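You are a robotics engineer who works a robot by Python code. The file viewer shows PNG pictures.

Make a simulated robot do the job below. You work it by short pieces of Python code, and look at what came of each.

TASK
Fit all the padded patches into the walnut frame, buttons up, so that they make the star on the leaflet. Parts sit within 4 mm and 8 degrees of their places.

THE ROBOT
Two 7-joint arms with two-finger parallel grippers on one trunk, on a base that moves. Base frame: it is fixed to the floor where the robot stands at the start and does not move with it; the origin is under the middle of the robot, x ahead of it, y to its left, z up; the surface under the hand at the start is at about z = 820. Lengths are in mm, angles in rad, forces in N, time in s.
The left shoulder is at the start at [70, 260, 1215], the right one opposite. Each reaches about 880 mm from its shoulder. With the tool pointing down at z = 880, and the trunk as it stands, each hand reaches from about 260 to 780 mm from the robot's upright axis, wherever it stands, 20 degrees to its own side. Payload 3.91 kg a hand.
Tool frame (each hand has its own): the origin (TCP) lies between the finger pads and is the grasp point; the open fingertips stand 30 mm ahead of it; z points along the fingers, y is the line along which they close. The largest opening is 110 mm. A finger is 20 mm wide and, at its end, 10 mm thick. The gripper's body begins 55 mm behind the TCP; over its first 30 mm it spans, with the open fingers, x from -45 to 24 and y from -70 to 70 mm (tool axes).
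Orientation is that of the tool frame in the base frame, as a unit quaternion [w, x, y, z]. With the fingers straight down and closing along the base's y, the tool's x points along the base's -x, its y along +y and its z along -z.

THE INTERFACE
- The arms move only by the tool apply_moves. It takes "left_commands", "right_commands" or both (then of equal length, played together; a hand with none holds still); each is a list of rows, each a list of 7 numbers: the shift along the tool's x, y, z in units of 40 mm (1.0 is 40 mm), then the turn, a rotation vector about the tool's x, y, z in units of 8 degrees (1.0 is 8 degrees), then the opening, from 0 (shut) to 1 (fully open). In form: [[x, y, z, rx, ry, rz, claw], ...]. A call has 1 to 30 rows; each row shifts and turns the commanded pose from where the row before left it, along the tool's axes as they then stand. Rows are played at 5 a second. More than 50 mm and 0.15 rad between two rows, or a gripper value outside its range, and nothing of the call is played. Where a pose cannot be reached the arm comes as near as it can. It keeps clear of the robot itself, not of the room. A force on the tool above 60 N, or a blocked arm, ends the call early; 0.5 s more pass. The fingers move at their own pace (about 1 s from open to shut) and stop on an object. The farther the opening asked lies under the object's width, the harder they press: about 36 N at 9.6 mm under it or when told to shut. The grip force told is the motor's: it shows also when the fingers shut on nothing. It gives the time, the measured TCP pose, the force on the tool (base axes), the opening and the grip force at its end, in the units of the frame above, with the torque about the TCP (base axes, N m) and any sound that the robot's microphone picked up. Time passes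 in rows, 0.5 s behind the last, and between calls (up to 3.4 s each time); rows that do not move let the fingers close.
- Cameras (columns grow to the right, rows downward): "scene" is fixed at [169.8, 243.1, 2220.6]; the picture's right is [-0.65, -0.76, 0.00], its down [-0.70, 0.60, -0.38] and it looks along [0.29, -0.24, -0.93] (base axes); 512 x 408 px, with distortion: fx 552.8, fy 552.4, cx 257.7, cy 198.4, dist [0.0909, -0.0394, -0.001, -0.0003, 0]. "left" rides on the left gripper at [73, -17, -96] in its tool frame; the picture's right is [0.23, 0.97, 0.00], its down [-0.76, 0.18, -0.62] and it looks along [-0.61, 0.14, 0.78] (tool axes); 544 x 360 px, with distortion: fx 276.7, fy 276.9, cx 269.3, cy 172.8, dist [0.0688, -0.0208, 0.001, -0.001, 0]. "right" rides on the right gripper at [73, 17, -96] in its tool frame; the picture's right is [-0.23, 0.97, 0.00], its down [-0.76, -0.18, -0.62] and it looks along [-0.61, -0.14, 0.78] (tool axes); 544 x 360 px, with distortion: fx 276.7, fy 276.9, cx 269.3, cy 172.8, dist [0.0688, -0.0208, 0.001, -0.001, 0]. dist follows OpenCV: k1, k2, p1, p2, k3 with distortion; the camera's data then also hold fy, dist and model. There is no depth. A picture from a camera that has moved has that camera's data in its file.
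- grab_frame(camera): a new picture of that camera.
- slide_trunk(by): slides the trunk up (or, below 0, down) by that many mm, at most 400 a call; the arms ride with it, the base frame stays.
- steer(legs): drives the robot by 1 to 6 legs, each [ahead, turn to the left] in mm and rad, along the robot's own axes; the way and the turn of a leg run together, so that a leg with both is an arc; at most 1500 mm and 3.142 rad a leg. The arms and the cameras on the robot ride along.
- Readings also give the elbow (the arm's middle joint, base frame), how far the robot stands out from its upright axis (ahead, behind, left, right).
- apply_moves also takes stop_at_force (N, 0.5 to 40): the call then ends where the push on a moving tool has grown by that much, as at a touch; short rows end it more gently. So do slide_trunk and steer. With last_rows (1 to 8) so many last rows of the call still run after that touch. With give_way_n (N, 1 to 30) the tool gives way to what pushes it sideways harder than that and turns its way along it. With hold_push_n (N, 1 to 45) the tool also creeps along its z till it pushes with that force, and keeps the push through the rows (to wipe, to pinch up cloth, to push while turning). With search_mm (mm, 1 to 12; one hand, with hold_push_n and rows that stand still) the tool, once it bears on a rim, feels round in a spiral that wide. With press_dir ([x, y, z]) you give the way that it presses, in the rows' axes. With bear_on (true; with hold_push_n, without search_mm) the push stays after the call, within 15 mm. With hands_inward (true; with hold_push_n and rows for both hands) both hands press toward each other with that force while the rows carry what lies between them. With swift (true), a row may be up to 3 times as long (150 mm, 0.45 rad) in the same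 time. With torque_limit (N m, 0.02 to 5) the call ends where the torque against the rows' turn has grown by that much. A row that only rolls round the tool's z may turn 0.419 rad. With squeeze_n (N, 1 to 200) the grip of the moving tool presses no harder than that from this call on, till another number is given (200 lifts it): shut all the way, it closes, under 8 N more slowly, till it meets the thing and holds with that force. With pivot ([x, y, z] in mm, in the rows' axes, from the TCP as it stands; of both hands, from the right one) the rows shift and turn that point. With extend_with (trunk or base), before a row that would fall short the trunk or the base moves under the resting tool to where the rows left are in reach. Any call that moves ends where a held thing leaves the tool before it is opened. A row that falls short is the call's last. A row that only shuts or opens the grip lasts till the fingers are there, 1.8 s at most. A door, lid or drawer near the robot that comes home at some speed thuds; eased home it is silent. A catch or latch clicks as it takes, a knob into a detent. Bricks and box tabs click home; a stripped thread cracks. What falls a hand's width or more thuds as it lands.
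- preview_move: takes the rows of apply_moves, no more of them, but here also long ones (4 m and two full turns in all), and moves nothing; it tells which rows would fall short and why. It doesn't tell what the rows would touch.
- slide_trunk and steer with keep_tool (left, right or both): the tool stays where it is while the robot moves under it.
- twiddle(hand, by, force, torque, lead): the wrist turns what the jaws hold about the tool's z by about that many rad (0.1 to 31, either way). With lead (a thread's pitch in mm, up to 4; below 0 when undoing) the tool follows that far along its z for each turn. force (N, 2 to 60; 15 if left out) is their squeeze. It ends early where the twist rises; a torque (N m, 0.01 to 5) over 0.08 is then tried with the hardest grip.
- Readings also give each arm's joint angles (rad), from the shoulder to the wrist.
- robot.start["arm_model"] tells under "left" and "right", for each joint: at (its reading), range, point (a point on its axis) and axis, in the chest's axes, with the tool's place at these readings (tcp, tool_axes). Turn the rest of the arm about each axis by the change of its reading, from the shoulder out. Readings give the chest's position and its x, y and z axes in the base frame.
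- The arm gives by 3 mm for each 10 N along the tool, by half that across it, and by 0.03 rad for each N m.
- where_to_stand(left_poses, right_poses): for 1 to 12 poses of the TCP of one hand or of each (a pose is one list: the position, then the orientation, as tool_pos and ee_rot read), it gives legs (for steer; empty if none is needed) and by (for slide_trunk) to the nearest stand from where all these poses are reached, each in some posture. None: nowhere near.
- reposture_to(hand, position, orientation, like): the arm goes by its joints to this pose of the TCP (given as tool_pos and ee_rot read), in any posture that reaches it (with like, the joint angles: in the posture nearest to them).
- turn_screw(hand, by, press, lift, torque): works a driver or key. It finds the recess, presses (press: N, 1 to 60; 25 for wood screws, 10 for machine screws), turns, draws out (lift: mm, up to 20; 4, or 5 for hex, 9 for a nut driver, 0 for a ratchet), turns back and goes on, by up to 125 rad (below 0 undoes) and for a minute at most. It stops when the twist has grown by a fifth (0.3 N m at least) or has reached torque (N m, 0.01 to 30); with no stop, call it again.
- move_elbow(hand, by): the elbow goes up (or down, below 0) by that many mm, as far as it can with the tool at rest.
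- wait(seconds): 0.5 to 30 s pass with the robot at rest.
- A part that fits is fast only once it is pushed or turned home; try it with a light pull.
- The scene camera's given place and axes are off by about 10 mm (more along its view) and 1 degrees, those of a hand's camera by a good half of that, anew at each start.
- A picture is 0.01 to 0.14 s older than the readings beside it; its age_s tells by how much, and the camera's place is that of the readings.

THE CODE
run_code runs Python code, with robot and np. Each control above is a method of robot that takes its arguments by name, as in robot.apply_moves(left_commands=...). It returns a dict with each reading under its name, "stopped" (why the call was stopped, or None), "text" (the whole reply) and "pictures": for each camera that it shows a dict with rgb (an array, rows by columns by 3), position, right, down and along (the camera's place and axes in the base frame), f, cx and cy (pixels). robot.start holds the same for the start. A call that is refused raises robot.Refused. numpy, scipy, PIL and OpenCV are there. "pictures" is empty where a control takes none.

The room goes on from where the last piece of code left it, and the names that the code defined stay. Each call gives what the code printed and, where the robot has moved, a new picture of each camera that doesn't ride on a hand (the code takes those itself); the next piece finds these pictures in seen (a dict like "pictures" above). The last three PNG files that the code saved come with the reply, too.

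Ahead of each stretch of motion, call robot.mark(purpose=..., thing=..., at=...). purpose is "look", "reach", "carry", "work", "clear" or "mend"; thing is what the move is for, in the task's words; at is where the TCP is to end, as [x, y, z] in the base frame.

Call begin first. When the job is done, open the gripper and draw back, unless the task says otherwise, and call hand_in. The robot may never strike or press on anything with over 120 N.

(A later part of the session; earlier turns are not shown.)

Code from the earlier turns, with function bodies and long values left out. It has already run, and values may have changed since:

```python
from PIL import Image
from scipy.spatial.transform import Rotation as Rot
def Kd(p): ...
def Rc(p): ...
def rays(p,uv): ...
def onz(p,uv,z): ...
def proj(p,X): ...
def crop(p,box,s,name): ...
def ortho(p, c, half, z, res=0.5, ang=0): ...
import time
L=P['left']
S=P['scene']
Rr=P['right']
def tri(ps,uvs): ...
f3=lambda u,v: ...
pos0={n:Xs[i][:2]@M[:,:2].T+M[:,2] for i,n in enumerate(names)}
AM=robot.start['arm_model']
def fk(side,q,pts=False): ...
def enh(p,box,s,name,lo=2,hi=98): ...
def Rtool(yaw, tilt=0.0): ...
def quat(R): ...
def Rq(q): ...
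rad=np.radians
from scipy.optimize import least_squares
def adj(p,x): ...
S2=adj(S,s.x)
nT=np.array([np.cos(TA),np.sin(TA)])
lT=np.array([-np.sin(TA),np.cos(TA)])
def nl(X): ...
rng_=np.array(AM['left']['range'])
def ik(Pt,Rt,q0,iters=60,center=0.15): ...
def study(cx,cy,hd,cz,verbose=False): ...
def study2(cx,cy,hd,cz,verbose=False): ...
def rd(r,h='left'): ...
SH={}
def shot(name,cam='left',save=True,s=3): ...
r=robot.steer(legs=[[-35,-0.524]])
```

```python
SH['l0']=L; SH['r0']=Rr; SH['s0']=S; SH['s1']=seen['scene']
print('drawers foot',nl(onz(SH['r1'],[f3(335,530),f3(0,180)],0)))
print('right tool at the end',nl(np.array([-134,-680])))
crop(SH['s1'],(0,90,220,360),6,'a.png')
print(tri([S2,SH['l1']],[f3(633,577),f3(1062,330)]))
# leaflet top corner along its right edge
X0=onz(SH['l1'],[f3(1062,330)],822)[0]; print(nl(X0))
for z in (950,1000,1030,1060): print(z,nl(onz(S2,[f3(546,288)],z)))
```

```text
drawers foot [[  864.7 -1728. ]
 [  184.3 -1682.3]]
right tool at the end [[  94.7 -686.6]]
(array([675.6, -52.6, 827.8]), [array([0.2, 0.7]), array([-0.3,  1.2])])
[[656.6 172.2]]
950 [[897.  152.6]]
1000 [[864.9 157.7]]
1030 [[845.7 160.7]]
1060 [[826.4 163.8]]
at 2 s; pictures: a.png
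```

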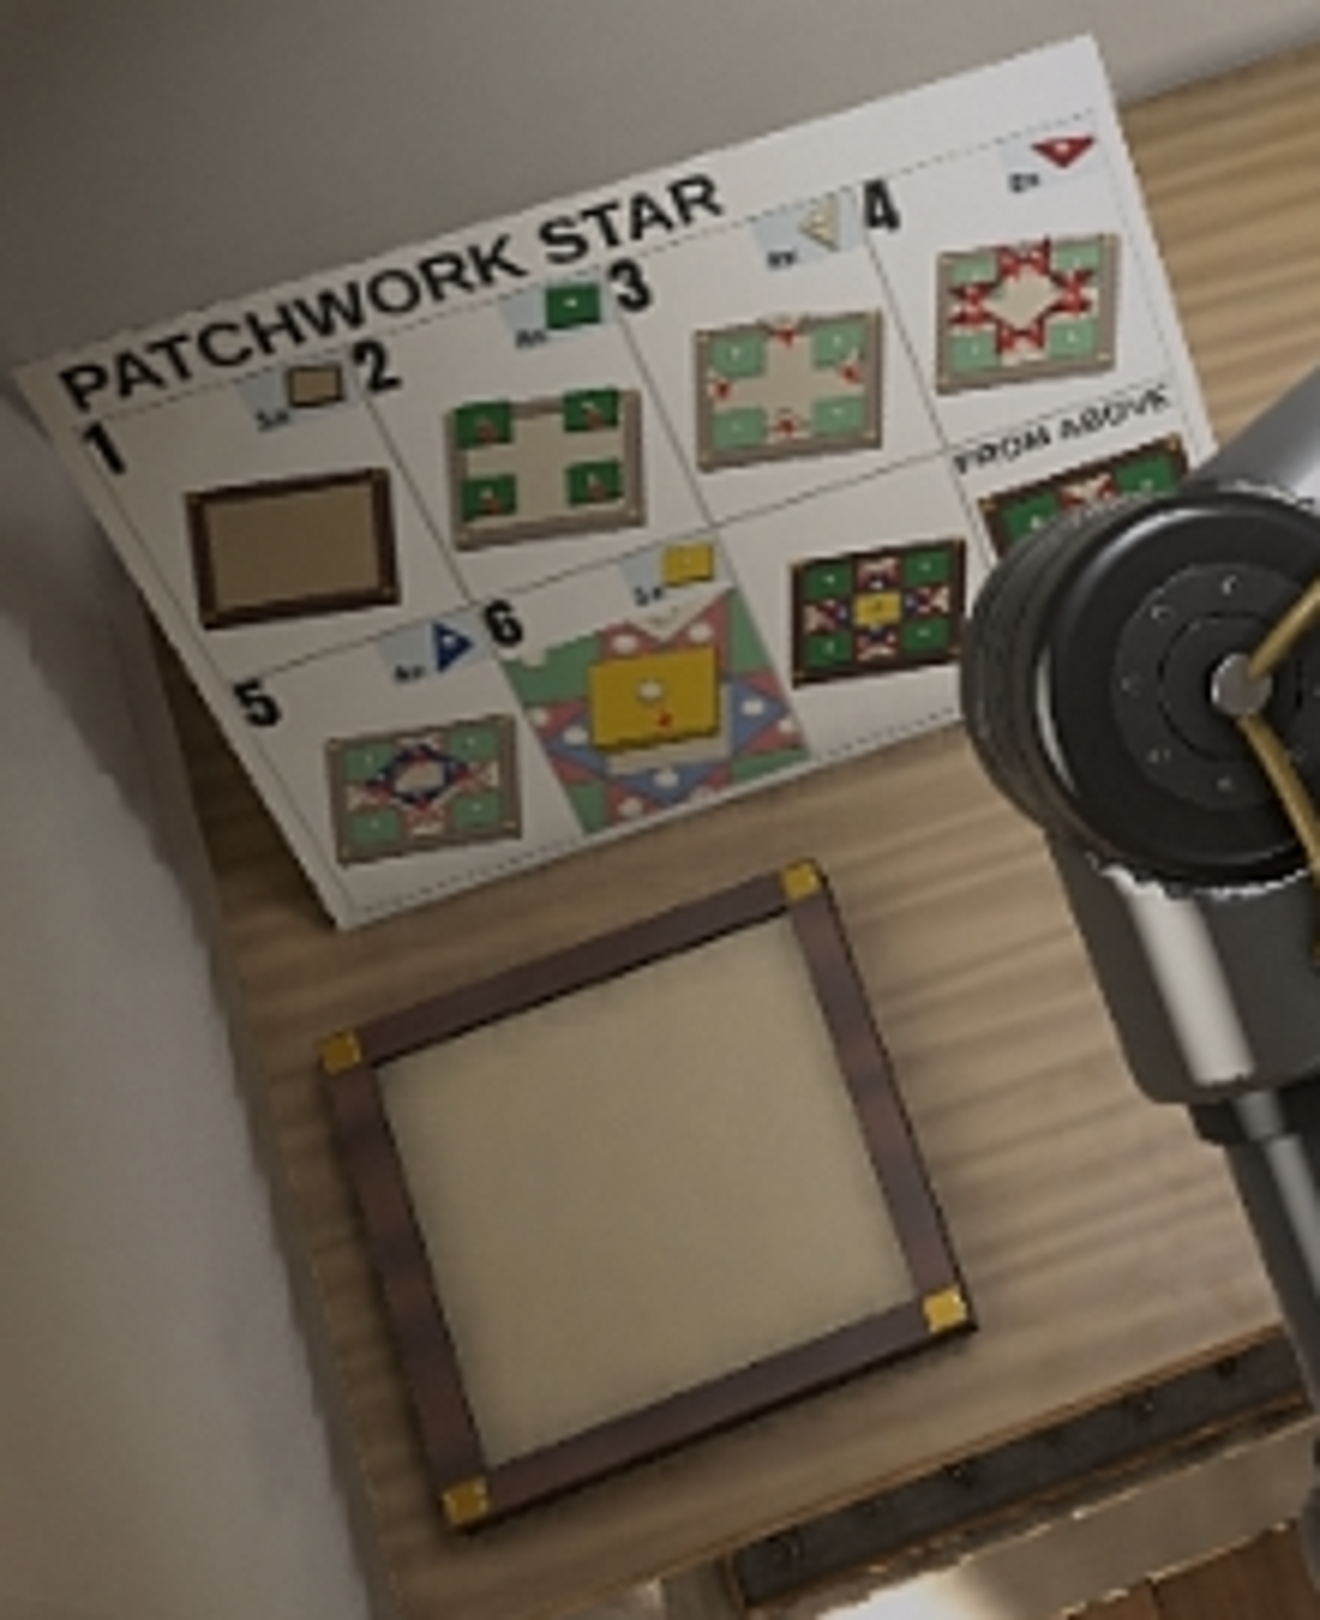

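```python
r=robot.steer(legs=[[-35,-0.532],[105,0]])
print(r['text']); LAST=r
p=shot('l2')
```

```text
time_s: 5.4
left_tool_pos: [392.6, -473.0, 1135.8]
left_ee_rot: [-0.001, 0.502, 0.865, 0.001]
left_contact_force: [0.0, 0.0, -1.0]
left_torque: [0.03, 0.03, 0.0]
left_opening: 110.0
left_gripper_force: 0.0
left_joint angles: [2.114, 0.251, -1.876, 1.492, -1.461, 0.534, 2.759]
left_elbow: [472.4, -240.5, 1398.9]
right_tool_pos: [-134.3, -681.9, 1168.5]
right_ee_rot: [-0.001, 0.503, 0.865, 0.001]
right_contact_force: [0.2, -0.8, -0.1]
right_torque: [0.03, 0.04, 0.0]
right_opening: 110.0
right_gripper_force: 0.1
right_joint angles: [-0.447, 2.499, 0.398, 1.824, -1.072, 0.71, 2.419]
right_elbow: [-303.6, -493.4, 1481.3]
trunk travel left (down, up): [-725.0, 215.0]
robot x, y, heading: [-4.4, -58.7, -1.05]
stands out: [608.0, 284.0, 400.0, 559.0]
chest position: [-3.6, -60.3, 1215.5]
chest axes: [[0.4952, -0.8687, -0.0025], [0.8688, 0.4952, 0.0002], [0.0011, -0.0022, 1.0]]
at 5 s; pictures: scene, l2.png
```

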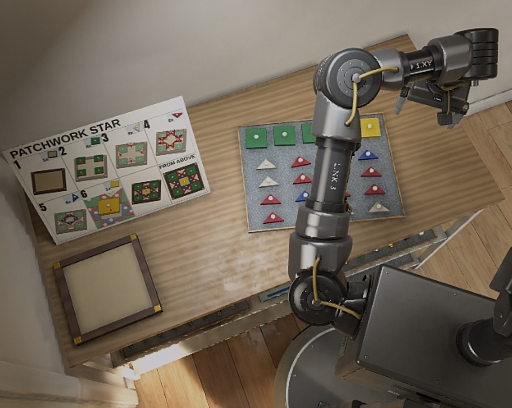

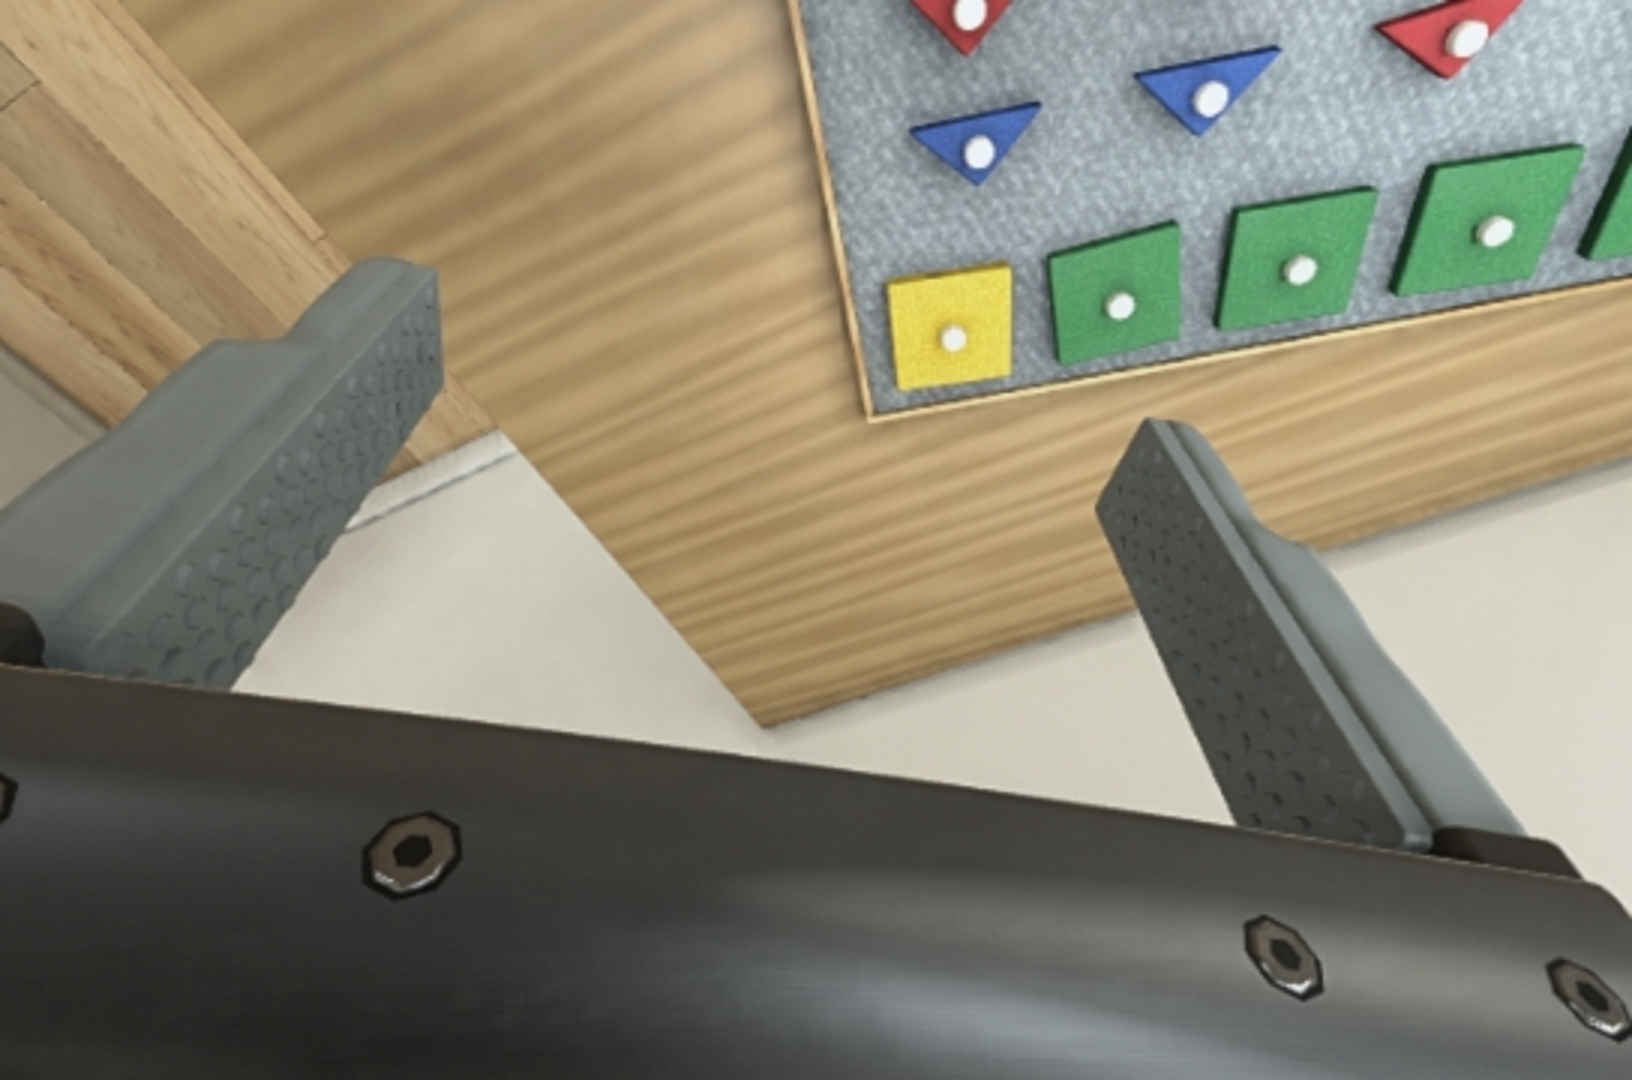

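```python
def W2(n,l,z=None):
    v=n*nT+l*lT
    return v if z is None else np.r_[v,z]
def rel_row(P0,R0,P1,R1,claw):
    return list(R0.T@(P1-P0)/40)+list(Rot.from_matrix(R0.T@R1).as_rotvec()/rad(8))+[float(claw)]
def curve(pts,radii):
    pts=[np.array(p,float) for p in pts]; out=[pts[0]]
    for i in range(1,len(pts)-1):
        a,b,c=pts[i-1],pts[i],pts[i+1]; la=np.linalg.norm(b-a); lc=np.linalg.norm(c-b)
        ra=min(radii[i-1],la*(0.95 if i==1 else 0.5)); rc=min(radii[i-1],lc*(0.95 if i==len(pts)-2 else 0.5))
        p0=b+(a-b)/la*ra; p2=b+(c-b)/lc*rc
        for t in np.linspace(0,1,25): out.append((1-t)**2*p0+2*t*(1-t)*b+t*t*p2)
    out.append(pts[-1]); out=np.array(out)
    s=np.r_[0,np.cumsum(np.linalg.norm(np.diff(out,axis=0),axis=1))]
    g=np.linspace(0,s[-1],600)
    return g,np.stack([np.interp(g,s,out[:,k]) for k in range(3)],1)
def plan(pts,radii,o0,o1,c0,c1,rs=(0,0),vmax=47,wmax=0.143,acc=18,v0=14,v1=8,cs=None):
    # o=(yaw,tilt); turning happens between rs[0] mm after the start and rs[1] mm before the end
    g,X=curve(pts,radii); Ltot=max(g[-1],1e-6)
    f=np.clip((g-rs[0])/max(Ltot-rs[0]-rs[1],1e-6),0,1)
    O=np.outer(1-f,o0)+np.outer(f,o1)
    ds=Ltot/599; dth=np.r_[np.linalg.norm(np.diff(O,axis=0),axis=1),0]
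    v=np.minimum(vmax,wmax*ds/np.maximum(dth,1e-12))
    v=np.minimum(v,np.sqrt(v0**2+2*acc*g)); v=np.minimum(v,np.sqrt(v1**2+2*acc*0.6*(Ltot-g)))
    T=np.r_[0,np.cumsum(ds/v[:-1])]; n=max(1,int(np.ceil(T[-1]-1e-6)))
    si=np.interp(np.arange(1,n+1)/n*T[-1],T,g); res=[]
    for s_ in si:
        Pn=np.array([np.interp(s_,g,X[:,k]) for k in range(3)]); on=[np.interp(s_,g,O[:,k]) for k in range(2)]
        fc=1 if cs is None else np.clip((s_-cs[0])/(cs[1]-cs[0]),0,1)
        res.append((Pn,on,c0+(c1-c0)*fc))
    return res
def torows(P0,R0,poses):
    rows=[]
    for Pn,on,c in poses:
        Rn=Rtool(*on); rows.append(rel_row(P0,R0,Pn,Rn,c)); P0,R0=Pn,Rn
    return rows
CP=np.array(LAST['left_tool_pos'],float); CR=Rq(LAST['left_ee_rot']); CO=[-1.052,0.0]; CC=1.0
def pv(wps,show=True):
    # wps: (x,y,z,yaw deg[,tilt deg])
    P0=CP.copy();R0=CR.copy();y0=CO[0];rows=[]
    for w in wps:
        P1=np.array(w[:3],float); y1=rad(w[3]); t1=rad(w[4]) if len(w)>4 else 0
        k=int(np.ceil(abs(y1-y0)/2.5+1e-9)); Pa=P0.copy()
        for j in range(1,k+1):
            Pn=Pa+(P1-Pa)*j/k; Rn=Rtool(y0+(y1-y0)*j/k,t1); rows.append(rel_row(P0,R0,Pn,Rn,0.3)); P0,R0=Pn,Rn
        y0=y1
    r=robot.preview_move(left_commands=rows)
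    if show: print(r['text'])
    return r
V=W2(590,110)
r=pv([(718,-256,920,-36),(718,-256,865,-36),(718,-256,915,-36),(*V,915,-28),(727,349,915,-19.5),(727,349,865,-19.5),(727,349,915,-19.5),(*V,915,-28),(579,-451,915,-31),(579,-451,865,-31),(579,-451,915,-31),(*V,915,-28),(569,273,915,-19.5),(569,273,865,-19.5),(610,390,865,-19.5)])
print(r.keys())
```

```text
every row is in reach
dict_keys(['stopped', 'text', 'every row is in reach', 'pictures'])
at 5 s; pictures: scene
```

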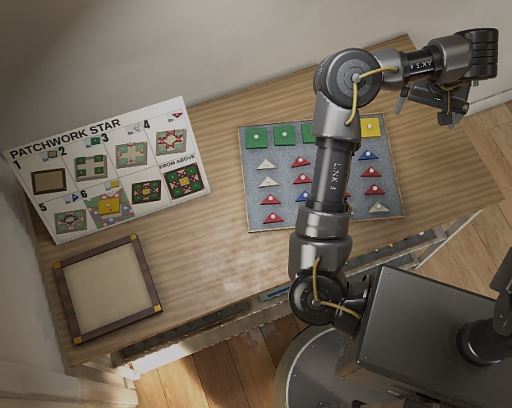

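```python
for k in ['R7','B3','C3','C0','B1','Y']:
    for yp,yq in [(-126,-19.5),(-216,-19.5),(-126,-109.5),(-216,-199.5),(-306,-19.5),(-126,-199.5),(-36,-19.5)]:
        x,y=pos0[k]
        r=pv([(x,y,925,yp),(x,y,865,yp),(x,y,915,yp),(*V,915,(yp+yq)/2),(648,311,915,yq),(648,311,865,yq)],False)
        print(k,yp,yq,r['text'][:150].replace('\n',' | '))
```

```text
R7 -126 -19.5 every row is in reach
R7 -216 -19.5 every row is in reach
R7 -126 -109.5 left hand would fall short: row 5, 6 (row 5: joint 3, 5 at its end (1 is at the shoulder); short by 380.0 mm and 0.122 rad; another posture of the arm
R7 -216 -199.5 left hand would fall short: row 6, 7 (row 6: joint 5 at its end (1 is at the shoulder); short by 381.0 mm and 0.122 rad; another posture of the arm re
R7 -306 -19.5 every row is in reach
R7 -126 -199.5 every row is in reach
R7 -36 -19.5 left hand would fall short: row 1, 2, 3, 4, 5, 6 (row 1: joint 5, 7 at its end (1 is at the shoulder); short by 324.0 mm and 0.332 rad; another postur
B3 -126 -19.5 every row is in reach
B3 -216 -19.5 every row is in reach
B3 -126 -109.5 left hand would fall short: row 5 (row 5: joint 5 at its end (1 is at the shoulder); short by 380.0 mm and 0.122 rad; another posture of the arm reach
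B3 -216 -199.5 every row is in reach
B3 -306 -19.5 every row is in reach
B3 -126 -199.5 every row is in reach
B3 -36 -19.5 left hand would fall short: row 1, 2, 3, 4, 5, 6 (row 1: joint 5, 7 at its end (1 is at the shoulder); short by 269.0 mm and 0.332 rad; another postur
C3 -126 -19.5 every row is in reach
C3 -216 -19.5 every row is in reach
C3 -126 -109.5 every row is in reach
C3 -216 -199.5 every row is in reach
C3 -306 -19.5 every row is in reach
C3 -126 -199.5 every row is in reach
C3 -36 -19.5 left hand would fall short: row 1, 2, 3, 4, 5, 6 (row 1: joint 5, 7 at its end (1 is at the shoulder); short by 187.0 mm and 0.332 rad; another postur
C0 -126 -19.5 every row is in reach
C0 -216 -19.5 every row is in reach
C0 -126 -109.5 left hand would fall short: row 5 (row 5: joint 5 at its end (1 is at the shoulder); short by 380.0 mm and 0.122 rad; another posture of the arm reach
C0 -216 -199.5 left hand would fall short: row 6 (row 6: joint 5 at its end (1 is at the shoulder); short by 380.0 mm and 0.122 rad; another posture of the arm reach
C0 -306 -19.5 every row is in reach
C0 -126 -199.5 every row is in reach
C0 -36 -19.5 left hand would fall short: row 5 (row 5: joint 5 at its end (1 is at the shoulder); short by 380.0 mm and 0.122 rad; another posture of the arm reach
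B1 -126 -19.5 every row is in reach
B1 -216 -19.5 every row is in reach
B1 -126 -109.5 every row is in reach
B1 -216 -199.5 every row is in reach
B1 -306 -19.5 every row is in reach
B1 -126 -199.5 every row is in reach
B1 -36 -19.5 left hand would fall short: row 4, 5 (row 4: joint 5, 7 at its end (1 is at the shoulder); short by 365.0 mm and 0.14 rad; another posture of the arm 
Y -126 -19.5 every row is in reach
Y -216 -19.5 every row is in reach
Y -126 -109.5 every row is in reach
Y -216 -199.5 every row is in reach
Y -306 -19.5 every row is in reach
Y -126 -199.5 every row is in reach
Y -36 -19.5 every row is in reach
at 5 s; pictures: scene
```

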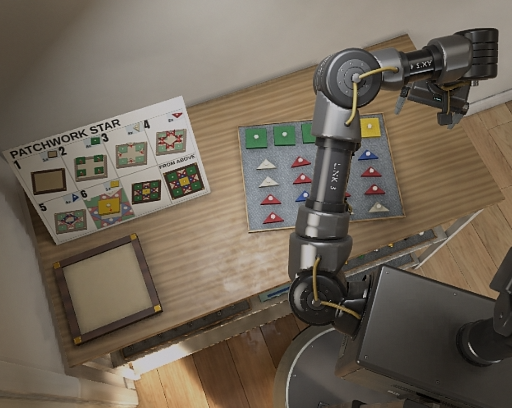

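```python
tc0=np.array([73,-17,-96.])
# nominal mount from start readings
Rt0=Rq(robot.start['left_ee_rot']); Rm0=Rt0.T@Rc(L); print(np.round(Rm0,4).tolist())
Rt2=Rq(LAST['left_ee_rot']); p=SH['l2']; print(np.round(Rt2.T@Rc(p),4).tolist(), Rt2.T@(p['position']-LAST['left_tool_pos']), Rt0.T@(L['position']-robot.start['left_tool_pos']))
al=np.array([-73,17,96.]); al/=np.linalg.norm(al); print(al.round(4).tolist())
def camT(t,R,p=L):
    q=dict(p); q['position']=np.array(t); q['right'],q['down'],q['along']=R.T; return q
cn=camT(tc0,Rm0)
print(proj(cn,[[10,-55,30],[-10,-55,30],[10,55,30],[-10,55,30]])*3+1)
crop(p,(90,70,180,160),12,'a.png'); crop(p,(350,125,440,215),12,'b.png')
```

```text
[[0.2262, -0.7616, -0.6072], [0.9741, 0.1768, 0.1412], [-0.0002, -0.6234, 0.7819]]
[[0.2248, -0.7629, -0.6061], [0.9744, 0.1768, 0.1389], [0.0012, -0.6219, 0.7831]] [ 72.3 -15.9 -95.2] [ 71.9 -18.5 -96.1]
[-0.5994, 0.1396, 0.7882]
[[ 479.8  280.3]
 [ 482.1  390.4]
 [1127.3  417.7]
 [1078.3  505.8]]
at 5 s; pictures: a.png, b.png
```

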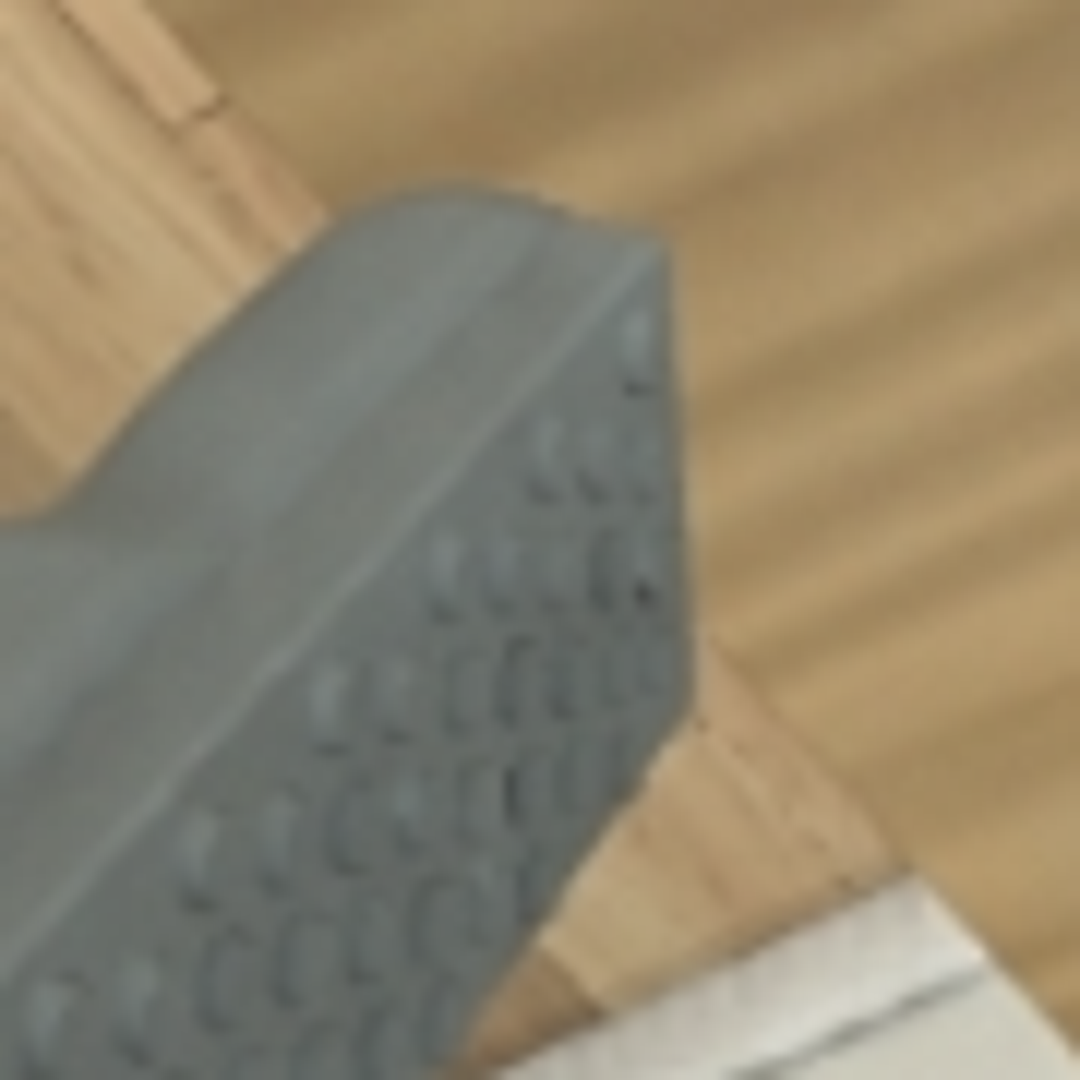

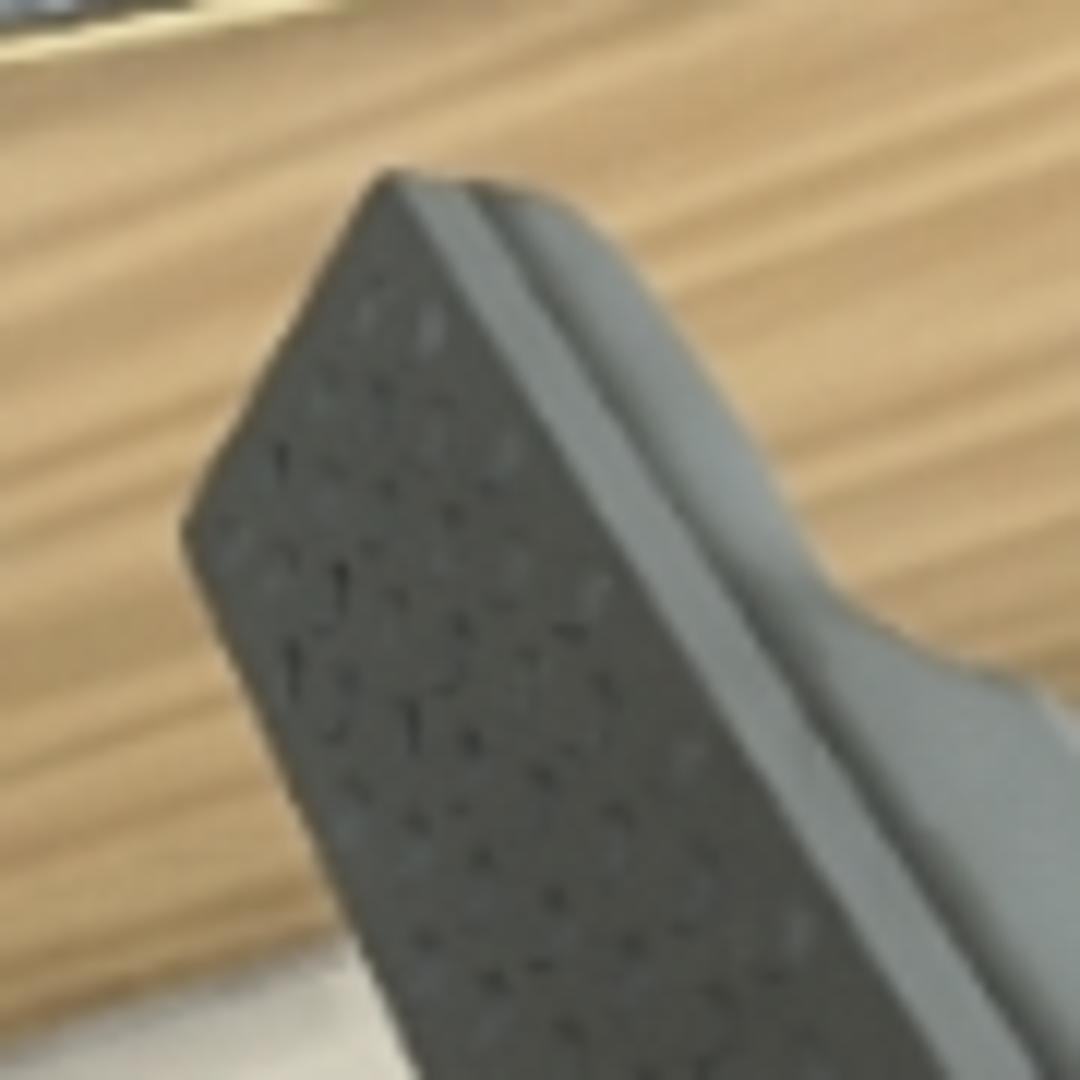

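```python
t0=time.time()
combos=[(-126,-19.5),(-216,-19.5),(-126,-109.5),(-216,-199.5),(-306,-19.5),(-126,-199.5)]
for dz in (0,30,60):
    for k in ['R7','C0']:
        out=[]
        for yp,yq in combos:
            x,y=pos0[k]
            r=pv([(x,y,905-dz,yp),(x,y,865-dz,yp),(x,y,905-dz,yp),(*W2(600,80),905-dz,0.65*yp+0.35*yq),(*W2(595,230),905-dz,0.4*yp+0.6*yq),(648,311,905-dz,yq),(648,311,865-dz,yq),(648,311,900-dz,yq),(*W2(595,230),900-dz,0.4*yp+0.6*yq),(*W2(600,80),900-dz,0.65*yp+0.35*yq),(x,y,900-dz,yp)],False)
            out.append('ok' if r['text'].startswith('every') else r['text'][27:62])
        print(dz,k,out)
    r=pv([(531,-515,905-dz,-126),(531,-515,862-dz,-126),(531,-515,905-dz,-126),(*W2(600,80),905-dz,-80),(*W2(595,230),905-dz,-60),(727,349,905-dz,-19.5),(727,349,862-dz,-19.5)])
print(time.time()-t0)
```

```text
0 R7 ['ok', 'ok', 'ok', 'ok', 'ok', 'ok']
0 C0 ['ok', 'ok', 'ok', 'ok', 'ok', 'ok']
every row is in reach
30 R7 ['ok', 'ok', 'ok', 'ok', 'ok', 'ok']
30 C0 ['ok', 'ok', 'ok', 'ok', 'ok', 'ok']
every row is in reach
60 R7 ['ok', 'ok', 'ok', 'ok', 'ok', 'ok']
60 C0 ['ok', 'ok', 'ok', 'ok', 'ok', 'ok']
every row is in reach
18.25201940536499
at 5 s; pictures: scene
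```

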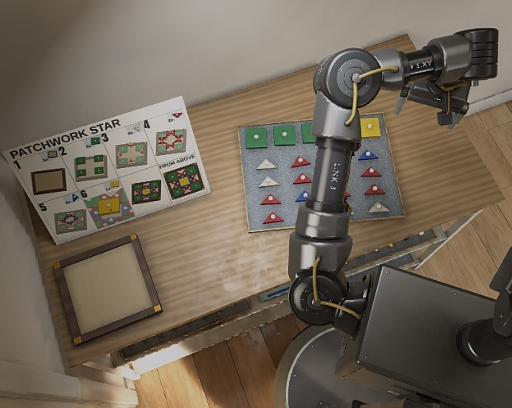

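```python
Rm0=Rot.from_matrix(Rm0).as_matrix()
def toolpose(p):
    Rt=Rc(p)@Rm0.T; return p['position']-Rt@tc0, Rt
obs={'l1':{'R3':(62,29),'B1':(88,162),'R2':(329,120),'B0':(332,238),'B2':(577,73),'R1':(560,200),'R0':(545,304),'R7':(839,21),'R4':(797,157),'C1':(764,264),'C0':(735,358),'Y':(75,323),'G2':(432,418),'G1':(586,459),'G0':(726,496)},
'l2':{'R3':(969,13),'B1':(980,153),'B0':(1211,99),'R0':(1468,37),'Y':(953,340),'G3':(1120,306),'G2':(1300,270),'G1':(1495,231)}}
tips=np.array([(90+667/12-.5,70+238/12-.5),(90+694/12-.5,70+695/12-.5),(350+392/12-.5,125+170/12-.5),(350+182/12-.5,125+530/12-.5)])
keys=sorted(set(obs['l1'])|set(obs['l2']))
def camW(p,he,d=np.zeros(6)):
    P_,R_=toolpose(p); R_=Rot.from_rotvec(d[3:]).as_matrix()@R_; P_=P_+d[:3]
    return camT(P_+R_@(tc0+he[:3]),R_@Rot.from_rotvec(he[3:6]).as_matrix()@Rm0)
def camTool(he): return camT(tc0+he[:3],Rot.from_rotvec(he[3:6]).as_matrix()@Rm0)
def res(x):
    he=x[:6]; z=x[6]; w=x[7]; out=[he[:3]/6,he[3:]/0.012,[(w-10)/1,(z-845)/10]]
    out.append(((proj(camTool(he),[[w,-55,30],[-w,-55,30],[w,55,30],[-w,55,30]])-tips)/0.6).ravel())
    XY=x[20:].reshape(-1,2)
    for j,(n,o) in enumerate(obs.items()):
        d=x[8+6*j:14+6*j]; out+= [d[:3]/0.8,d[3:]/0.002]
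        c=camW(SH[n],he,d)
        out.append(((proj(c,[[*XY[keys.index(k)],z] for k in o])-np.array([f3(*v) for v in o.values()]))/0.4).ravel())
    return np.concatenate(out)
x0=np.r_[np.zeros(6),845,10,np.zeros(12),np.array([pos0[k] for k in keys]).ravel()]
s=least_squares(res,x0,x_scale='jac'); x=s.x; cov=np.linalg.inv(s.jac.T@s.jac); sd=np.sqrt(np.diag(cov))
print(x[:3],np.degrees(x[3:6]),x[6:8],sd[:3],np.degrees(sd[3:6]),sd[6:8],s.cost,len(s.fun)); print(s.fun[8:16])
for k,v in zip(keys,x[20:].reshape(-1,2)): print(k,v,v-pos0[k])
HE=x[:6].copy(); pos1=dict(zip(keys,x[20:].reshape(-1,2)))
print(onz(camW(L,HE),[f3(1088,37),f3(1396,289),f3(1090,555),f3(815,404)],837))
```

```text
[-6.4  3.   9.9] [-0.1  0.1  0.3] [841.8   9.4] [0.7 0.5 0.5] [0.2 0.3 0.1] [2.1 0.2] 4.488751810801569 74
[-0.1  0.1  0.1  0.5 -0.5 -0.5  0.4 -0.2]
B0 [ 525.8 -370.3] [-2.7  4.2]
B1 [ 471.1 -446.2] [-2.7  3.4]
B2 [ 496. -234.] [-1.2  4.2]
C0 [ 633.4 -216.7] [-3.5  6.9]
C1 [ 591.6 -187. ] [-3.  6.]
G0 [ 714.  -251.6] [-3.9  4.7]
G1 [ 667.6 -316.5] [-3.3  3.9]
G2 [ 620.9 -381.3] [-4.3  4.7]
G3 [ 574.2 -446. ] [-4.5  4.8]
R0 [ 580.3 -294. ] [-2.1  4.7]
R1 [ 538.7 -264.4] [-1.5  3.4]
R2 [ 483.9 -340.1] [-1.9  3.8]
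R3 [ 429.2 -416.4] [-2.   3.7]
R4 [ 551.4 -158.1] [-1.4  4.4]
R7 [ 508.9 -127.6] [-1.7  4. ]
Y [ 528.2 -510.8] [-3.1  4.1]
[[522.5 249.3 837. ]
 [589.4 436.3 837. ]
 [776.6 368.2 837. ]
 [709.8 180.4 837. ]]
at 5 s; pictures: none, as the robot has not moved
```

```python
HIST=[]
def play(poses,check=True,**kw):
    global CP,CR,CO,CC,LAST
    rows=torows(CP,CR,poses)
    assert len(rows)<=30,len(rows)
    if check:
        t=robot.preview_move(left_commands=rows)['text']
        if not t.startswith('every'): raise RuntimeError('preview: '+t)
    r=robot.apply_moves(left_commands=rows,**kw); LAST=r
    CP=poses[-1][0].copy(); CO=list(poses[-1][1]); CR=Rtool(*CO); CC=poses[-1][2]
    HIST.append((CP.copy(),list(CO),r))
    e=np.array(r['left_tool_pos'])-CP; er=Rot.from_matrix(Rq(r['left_ee_rot'])@CR.T).as_rotvec()*1000
    print(f"t {r['time_s']} rows {len(rows)} stop {r['stopped']} cmd {CP} err {e} rot_err(mrad) {er} F {r['left_contact_force']} open {r['left_opening']} grip {r['left_gripper_force']} q {r['left_joint angles']}")
    return r
CMD={}
def look(name,save=True):
    p=shot(name,save=save); CMD[name]=(CP.copy(),CR.copy(),LAST['left_opening'])
    P_,R_=toolpose(p); print(name,'cam-cmd',P_-CP,Rot.from_matrix(R_@CR.T).as_rotvec()*1000)
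    return p
CP=np.array([392.9,-472.3,1136.5]); CO=[-1.052,0]; CR=Rtool(*CO)
print(toolpose(SH['l2'])[0], toolpose(SH['l0'])[0], toolpose(SH['l1'])[0])
tgt=np.r_[pos1['G3'],912]
robot.mark(purpose='reach',thing='green patch',at=[float(v) for v in np.r_[pos1['G3'],864]])
ps=plan([CP,np.r_[pos1['G3'],985],tgt],[70],CO,[rad(-32),0],1.0,0.27,rs=(0,20))
r=play(ps); p=look('h1')
```

```text
[ 393.6 -473.1 1134.9] [ 555.2  140.2 1136.8] [ 519.3 -144.9 1137.1]
t 7.9 rows 9 stop None cmd [ 574.2 -446.   912. ] err [-3.1  3.2  0.6] rot_err(mrad) [-1.1 -3.8 -2.8] F [0.2, -0.2, 0.1] open 30.4 grip 0.1 q [1.726, 0.478, -2.089, 1.25, -1.189, 0.265, 2.85]
h1 cam-cmd [-1.7  1.1 -1. ] [ 2.  -1.6 -1. ]
at 8 s; pictures: scene, h1.png
```

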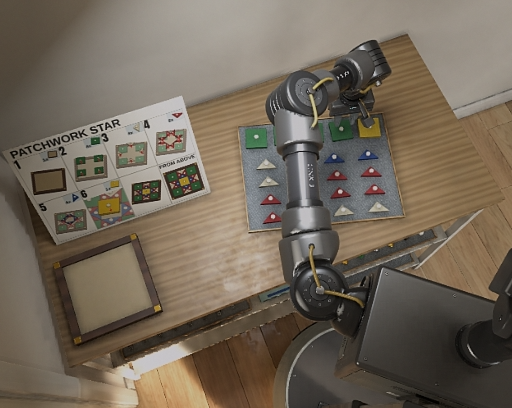

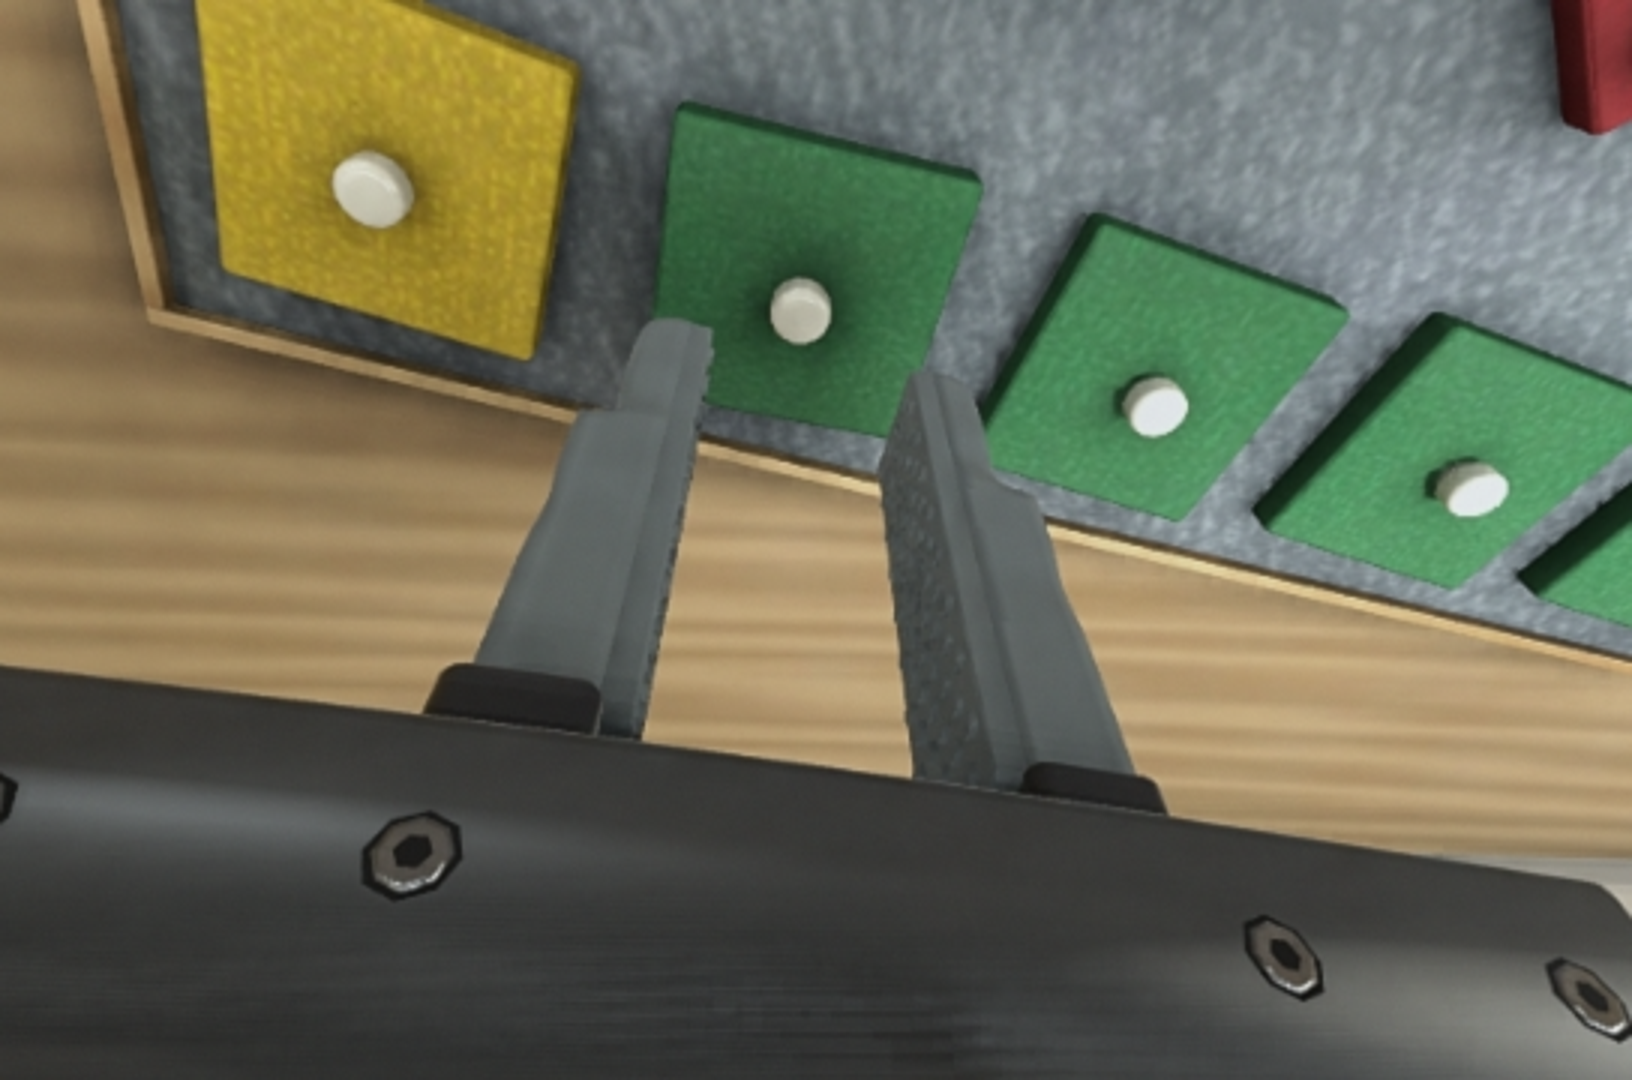

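```python
enh(SH['h1'],(400,95,544,215),11,'a.png',0,100); enh(SH['h1'],(205,25,345,160),10,'b.png',0,100); enh(SH['h1'],(55,0,205,130),10,'c.png',0,100)
```

```text
at 8 s; pictures: a.png, b.png, c.png
```

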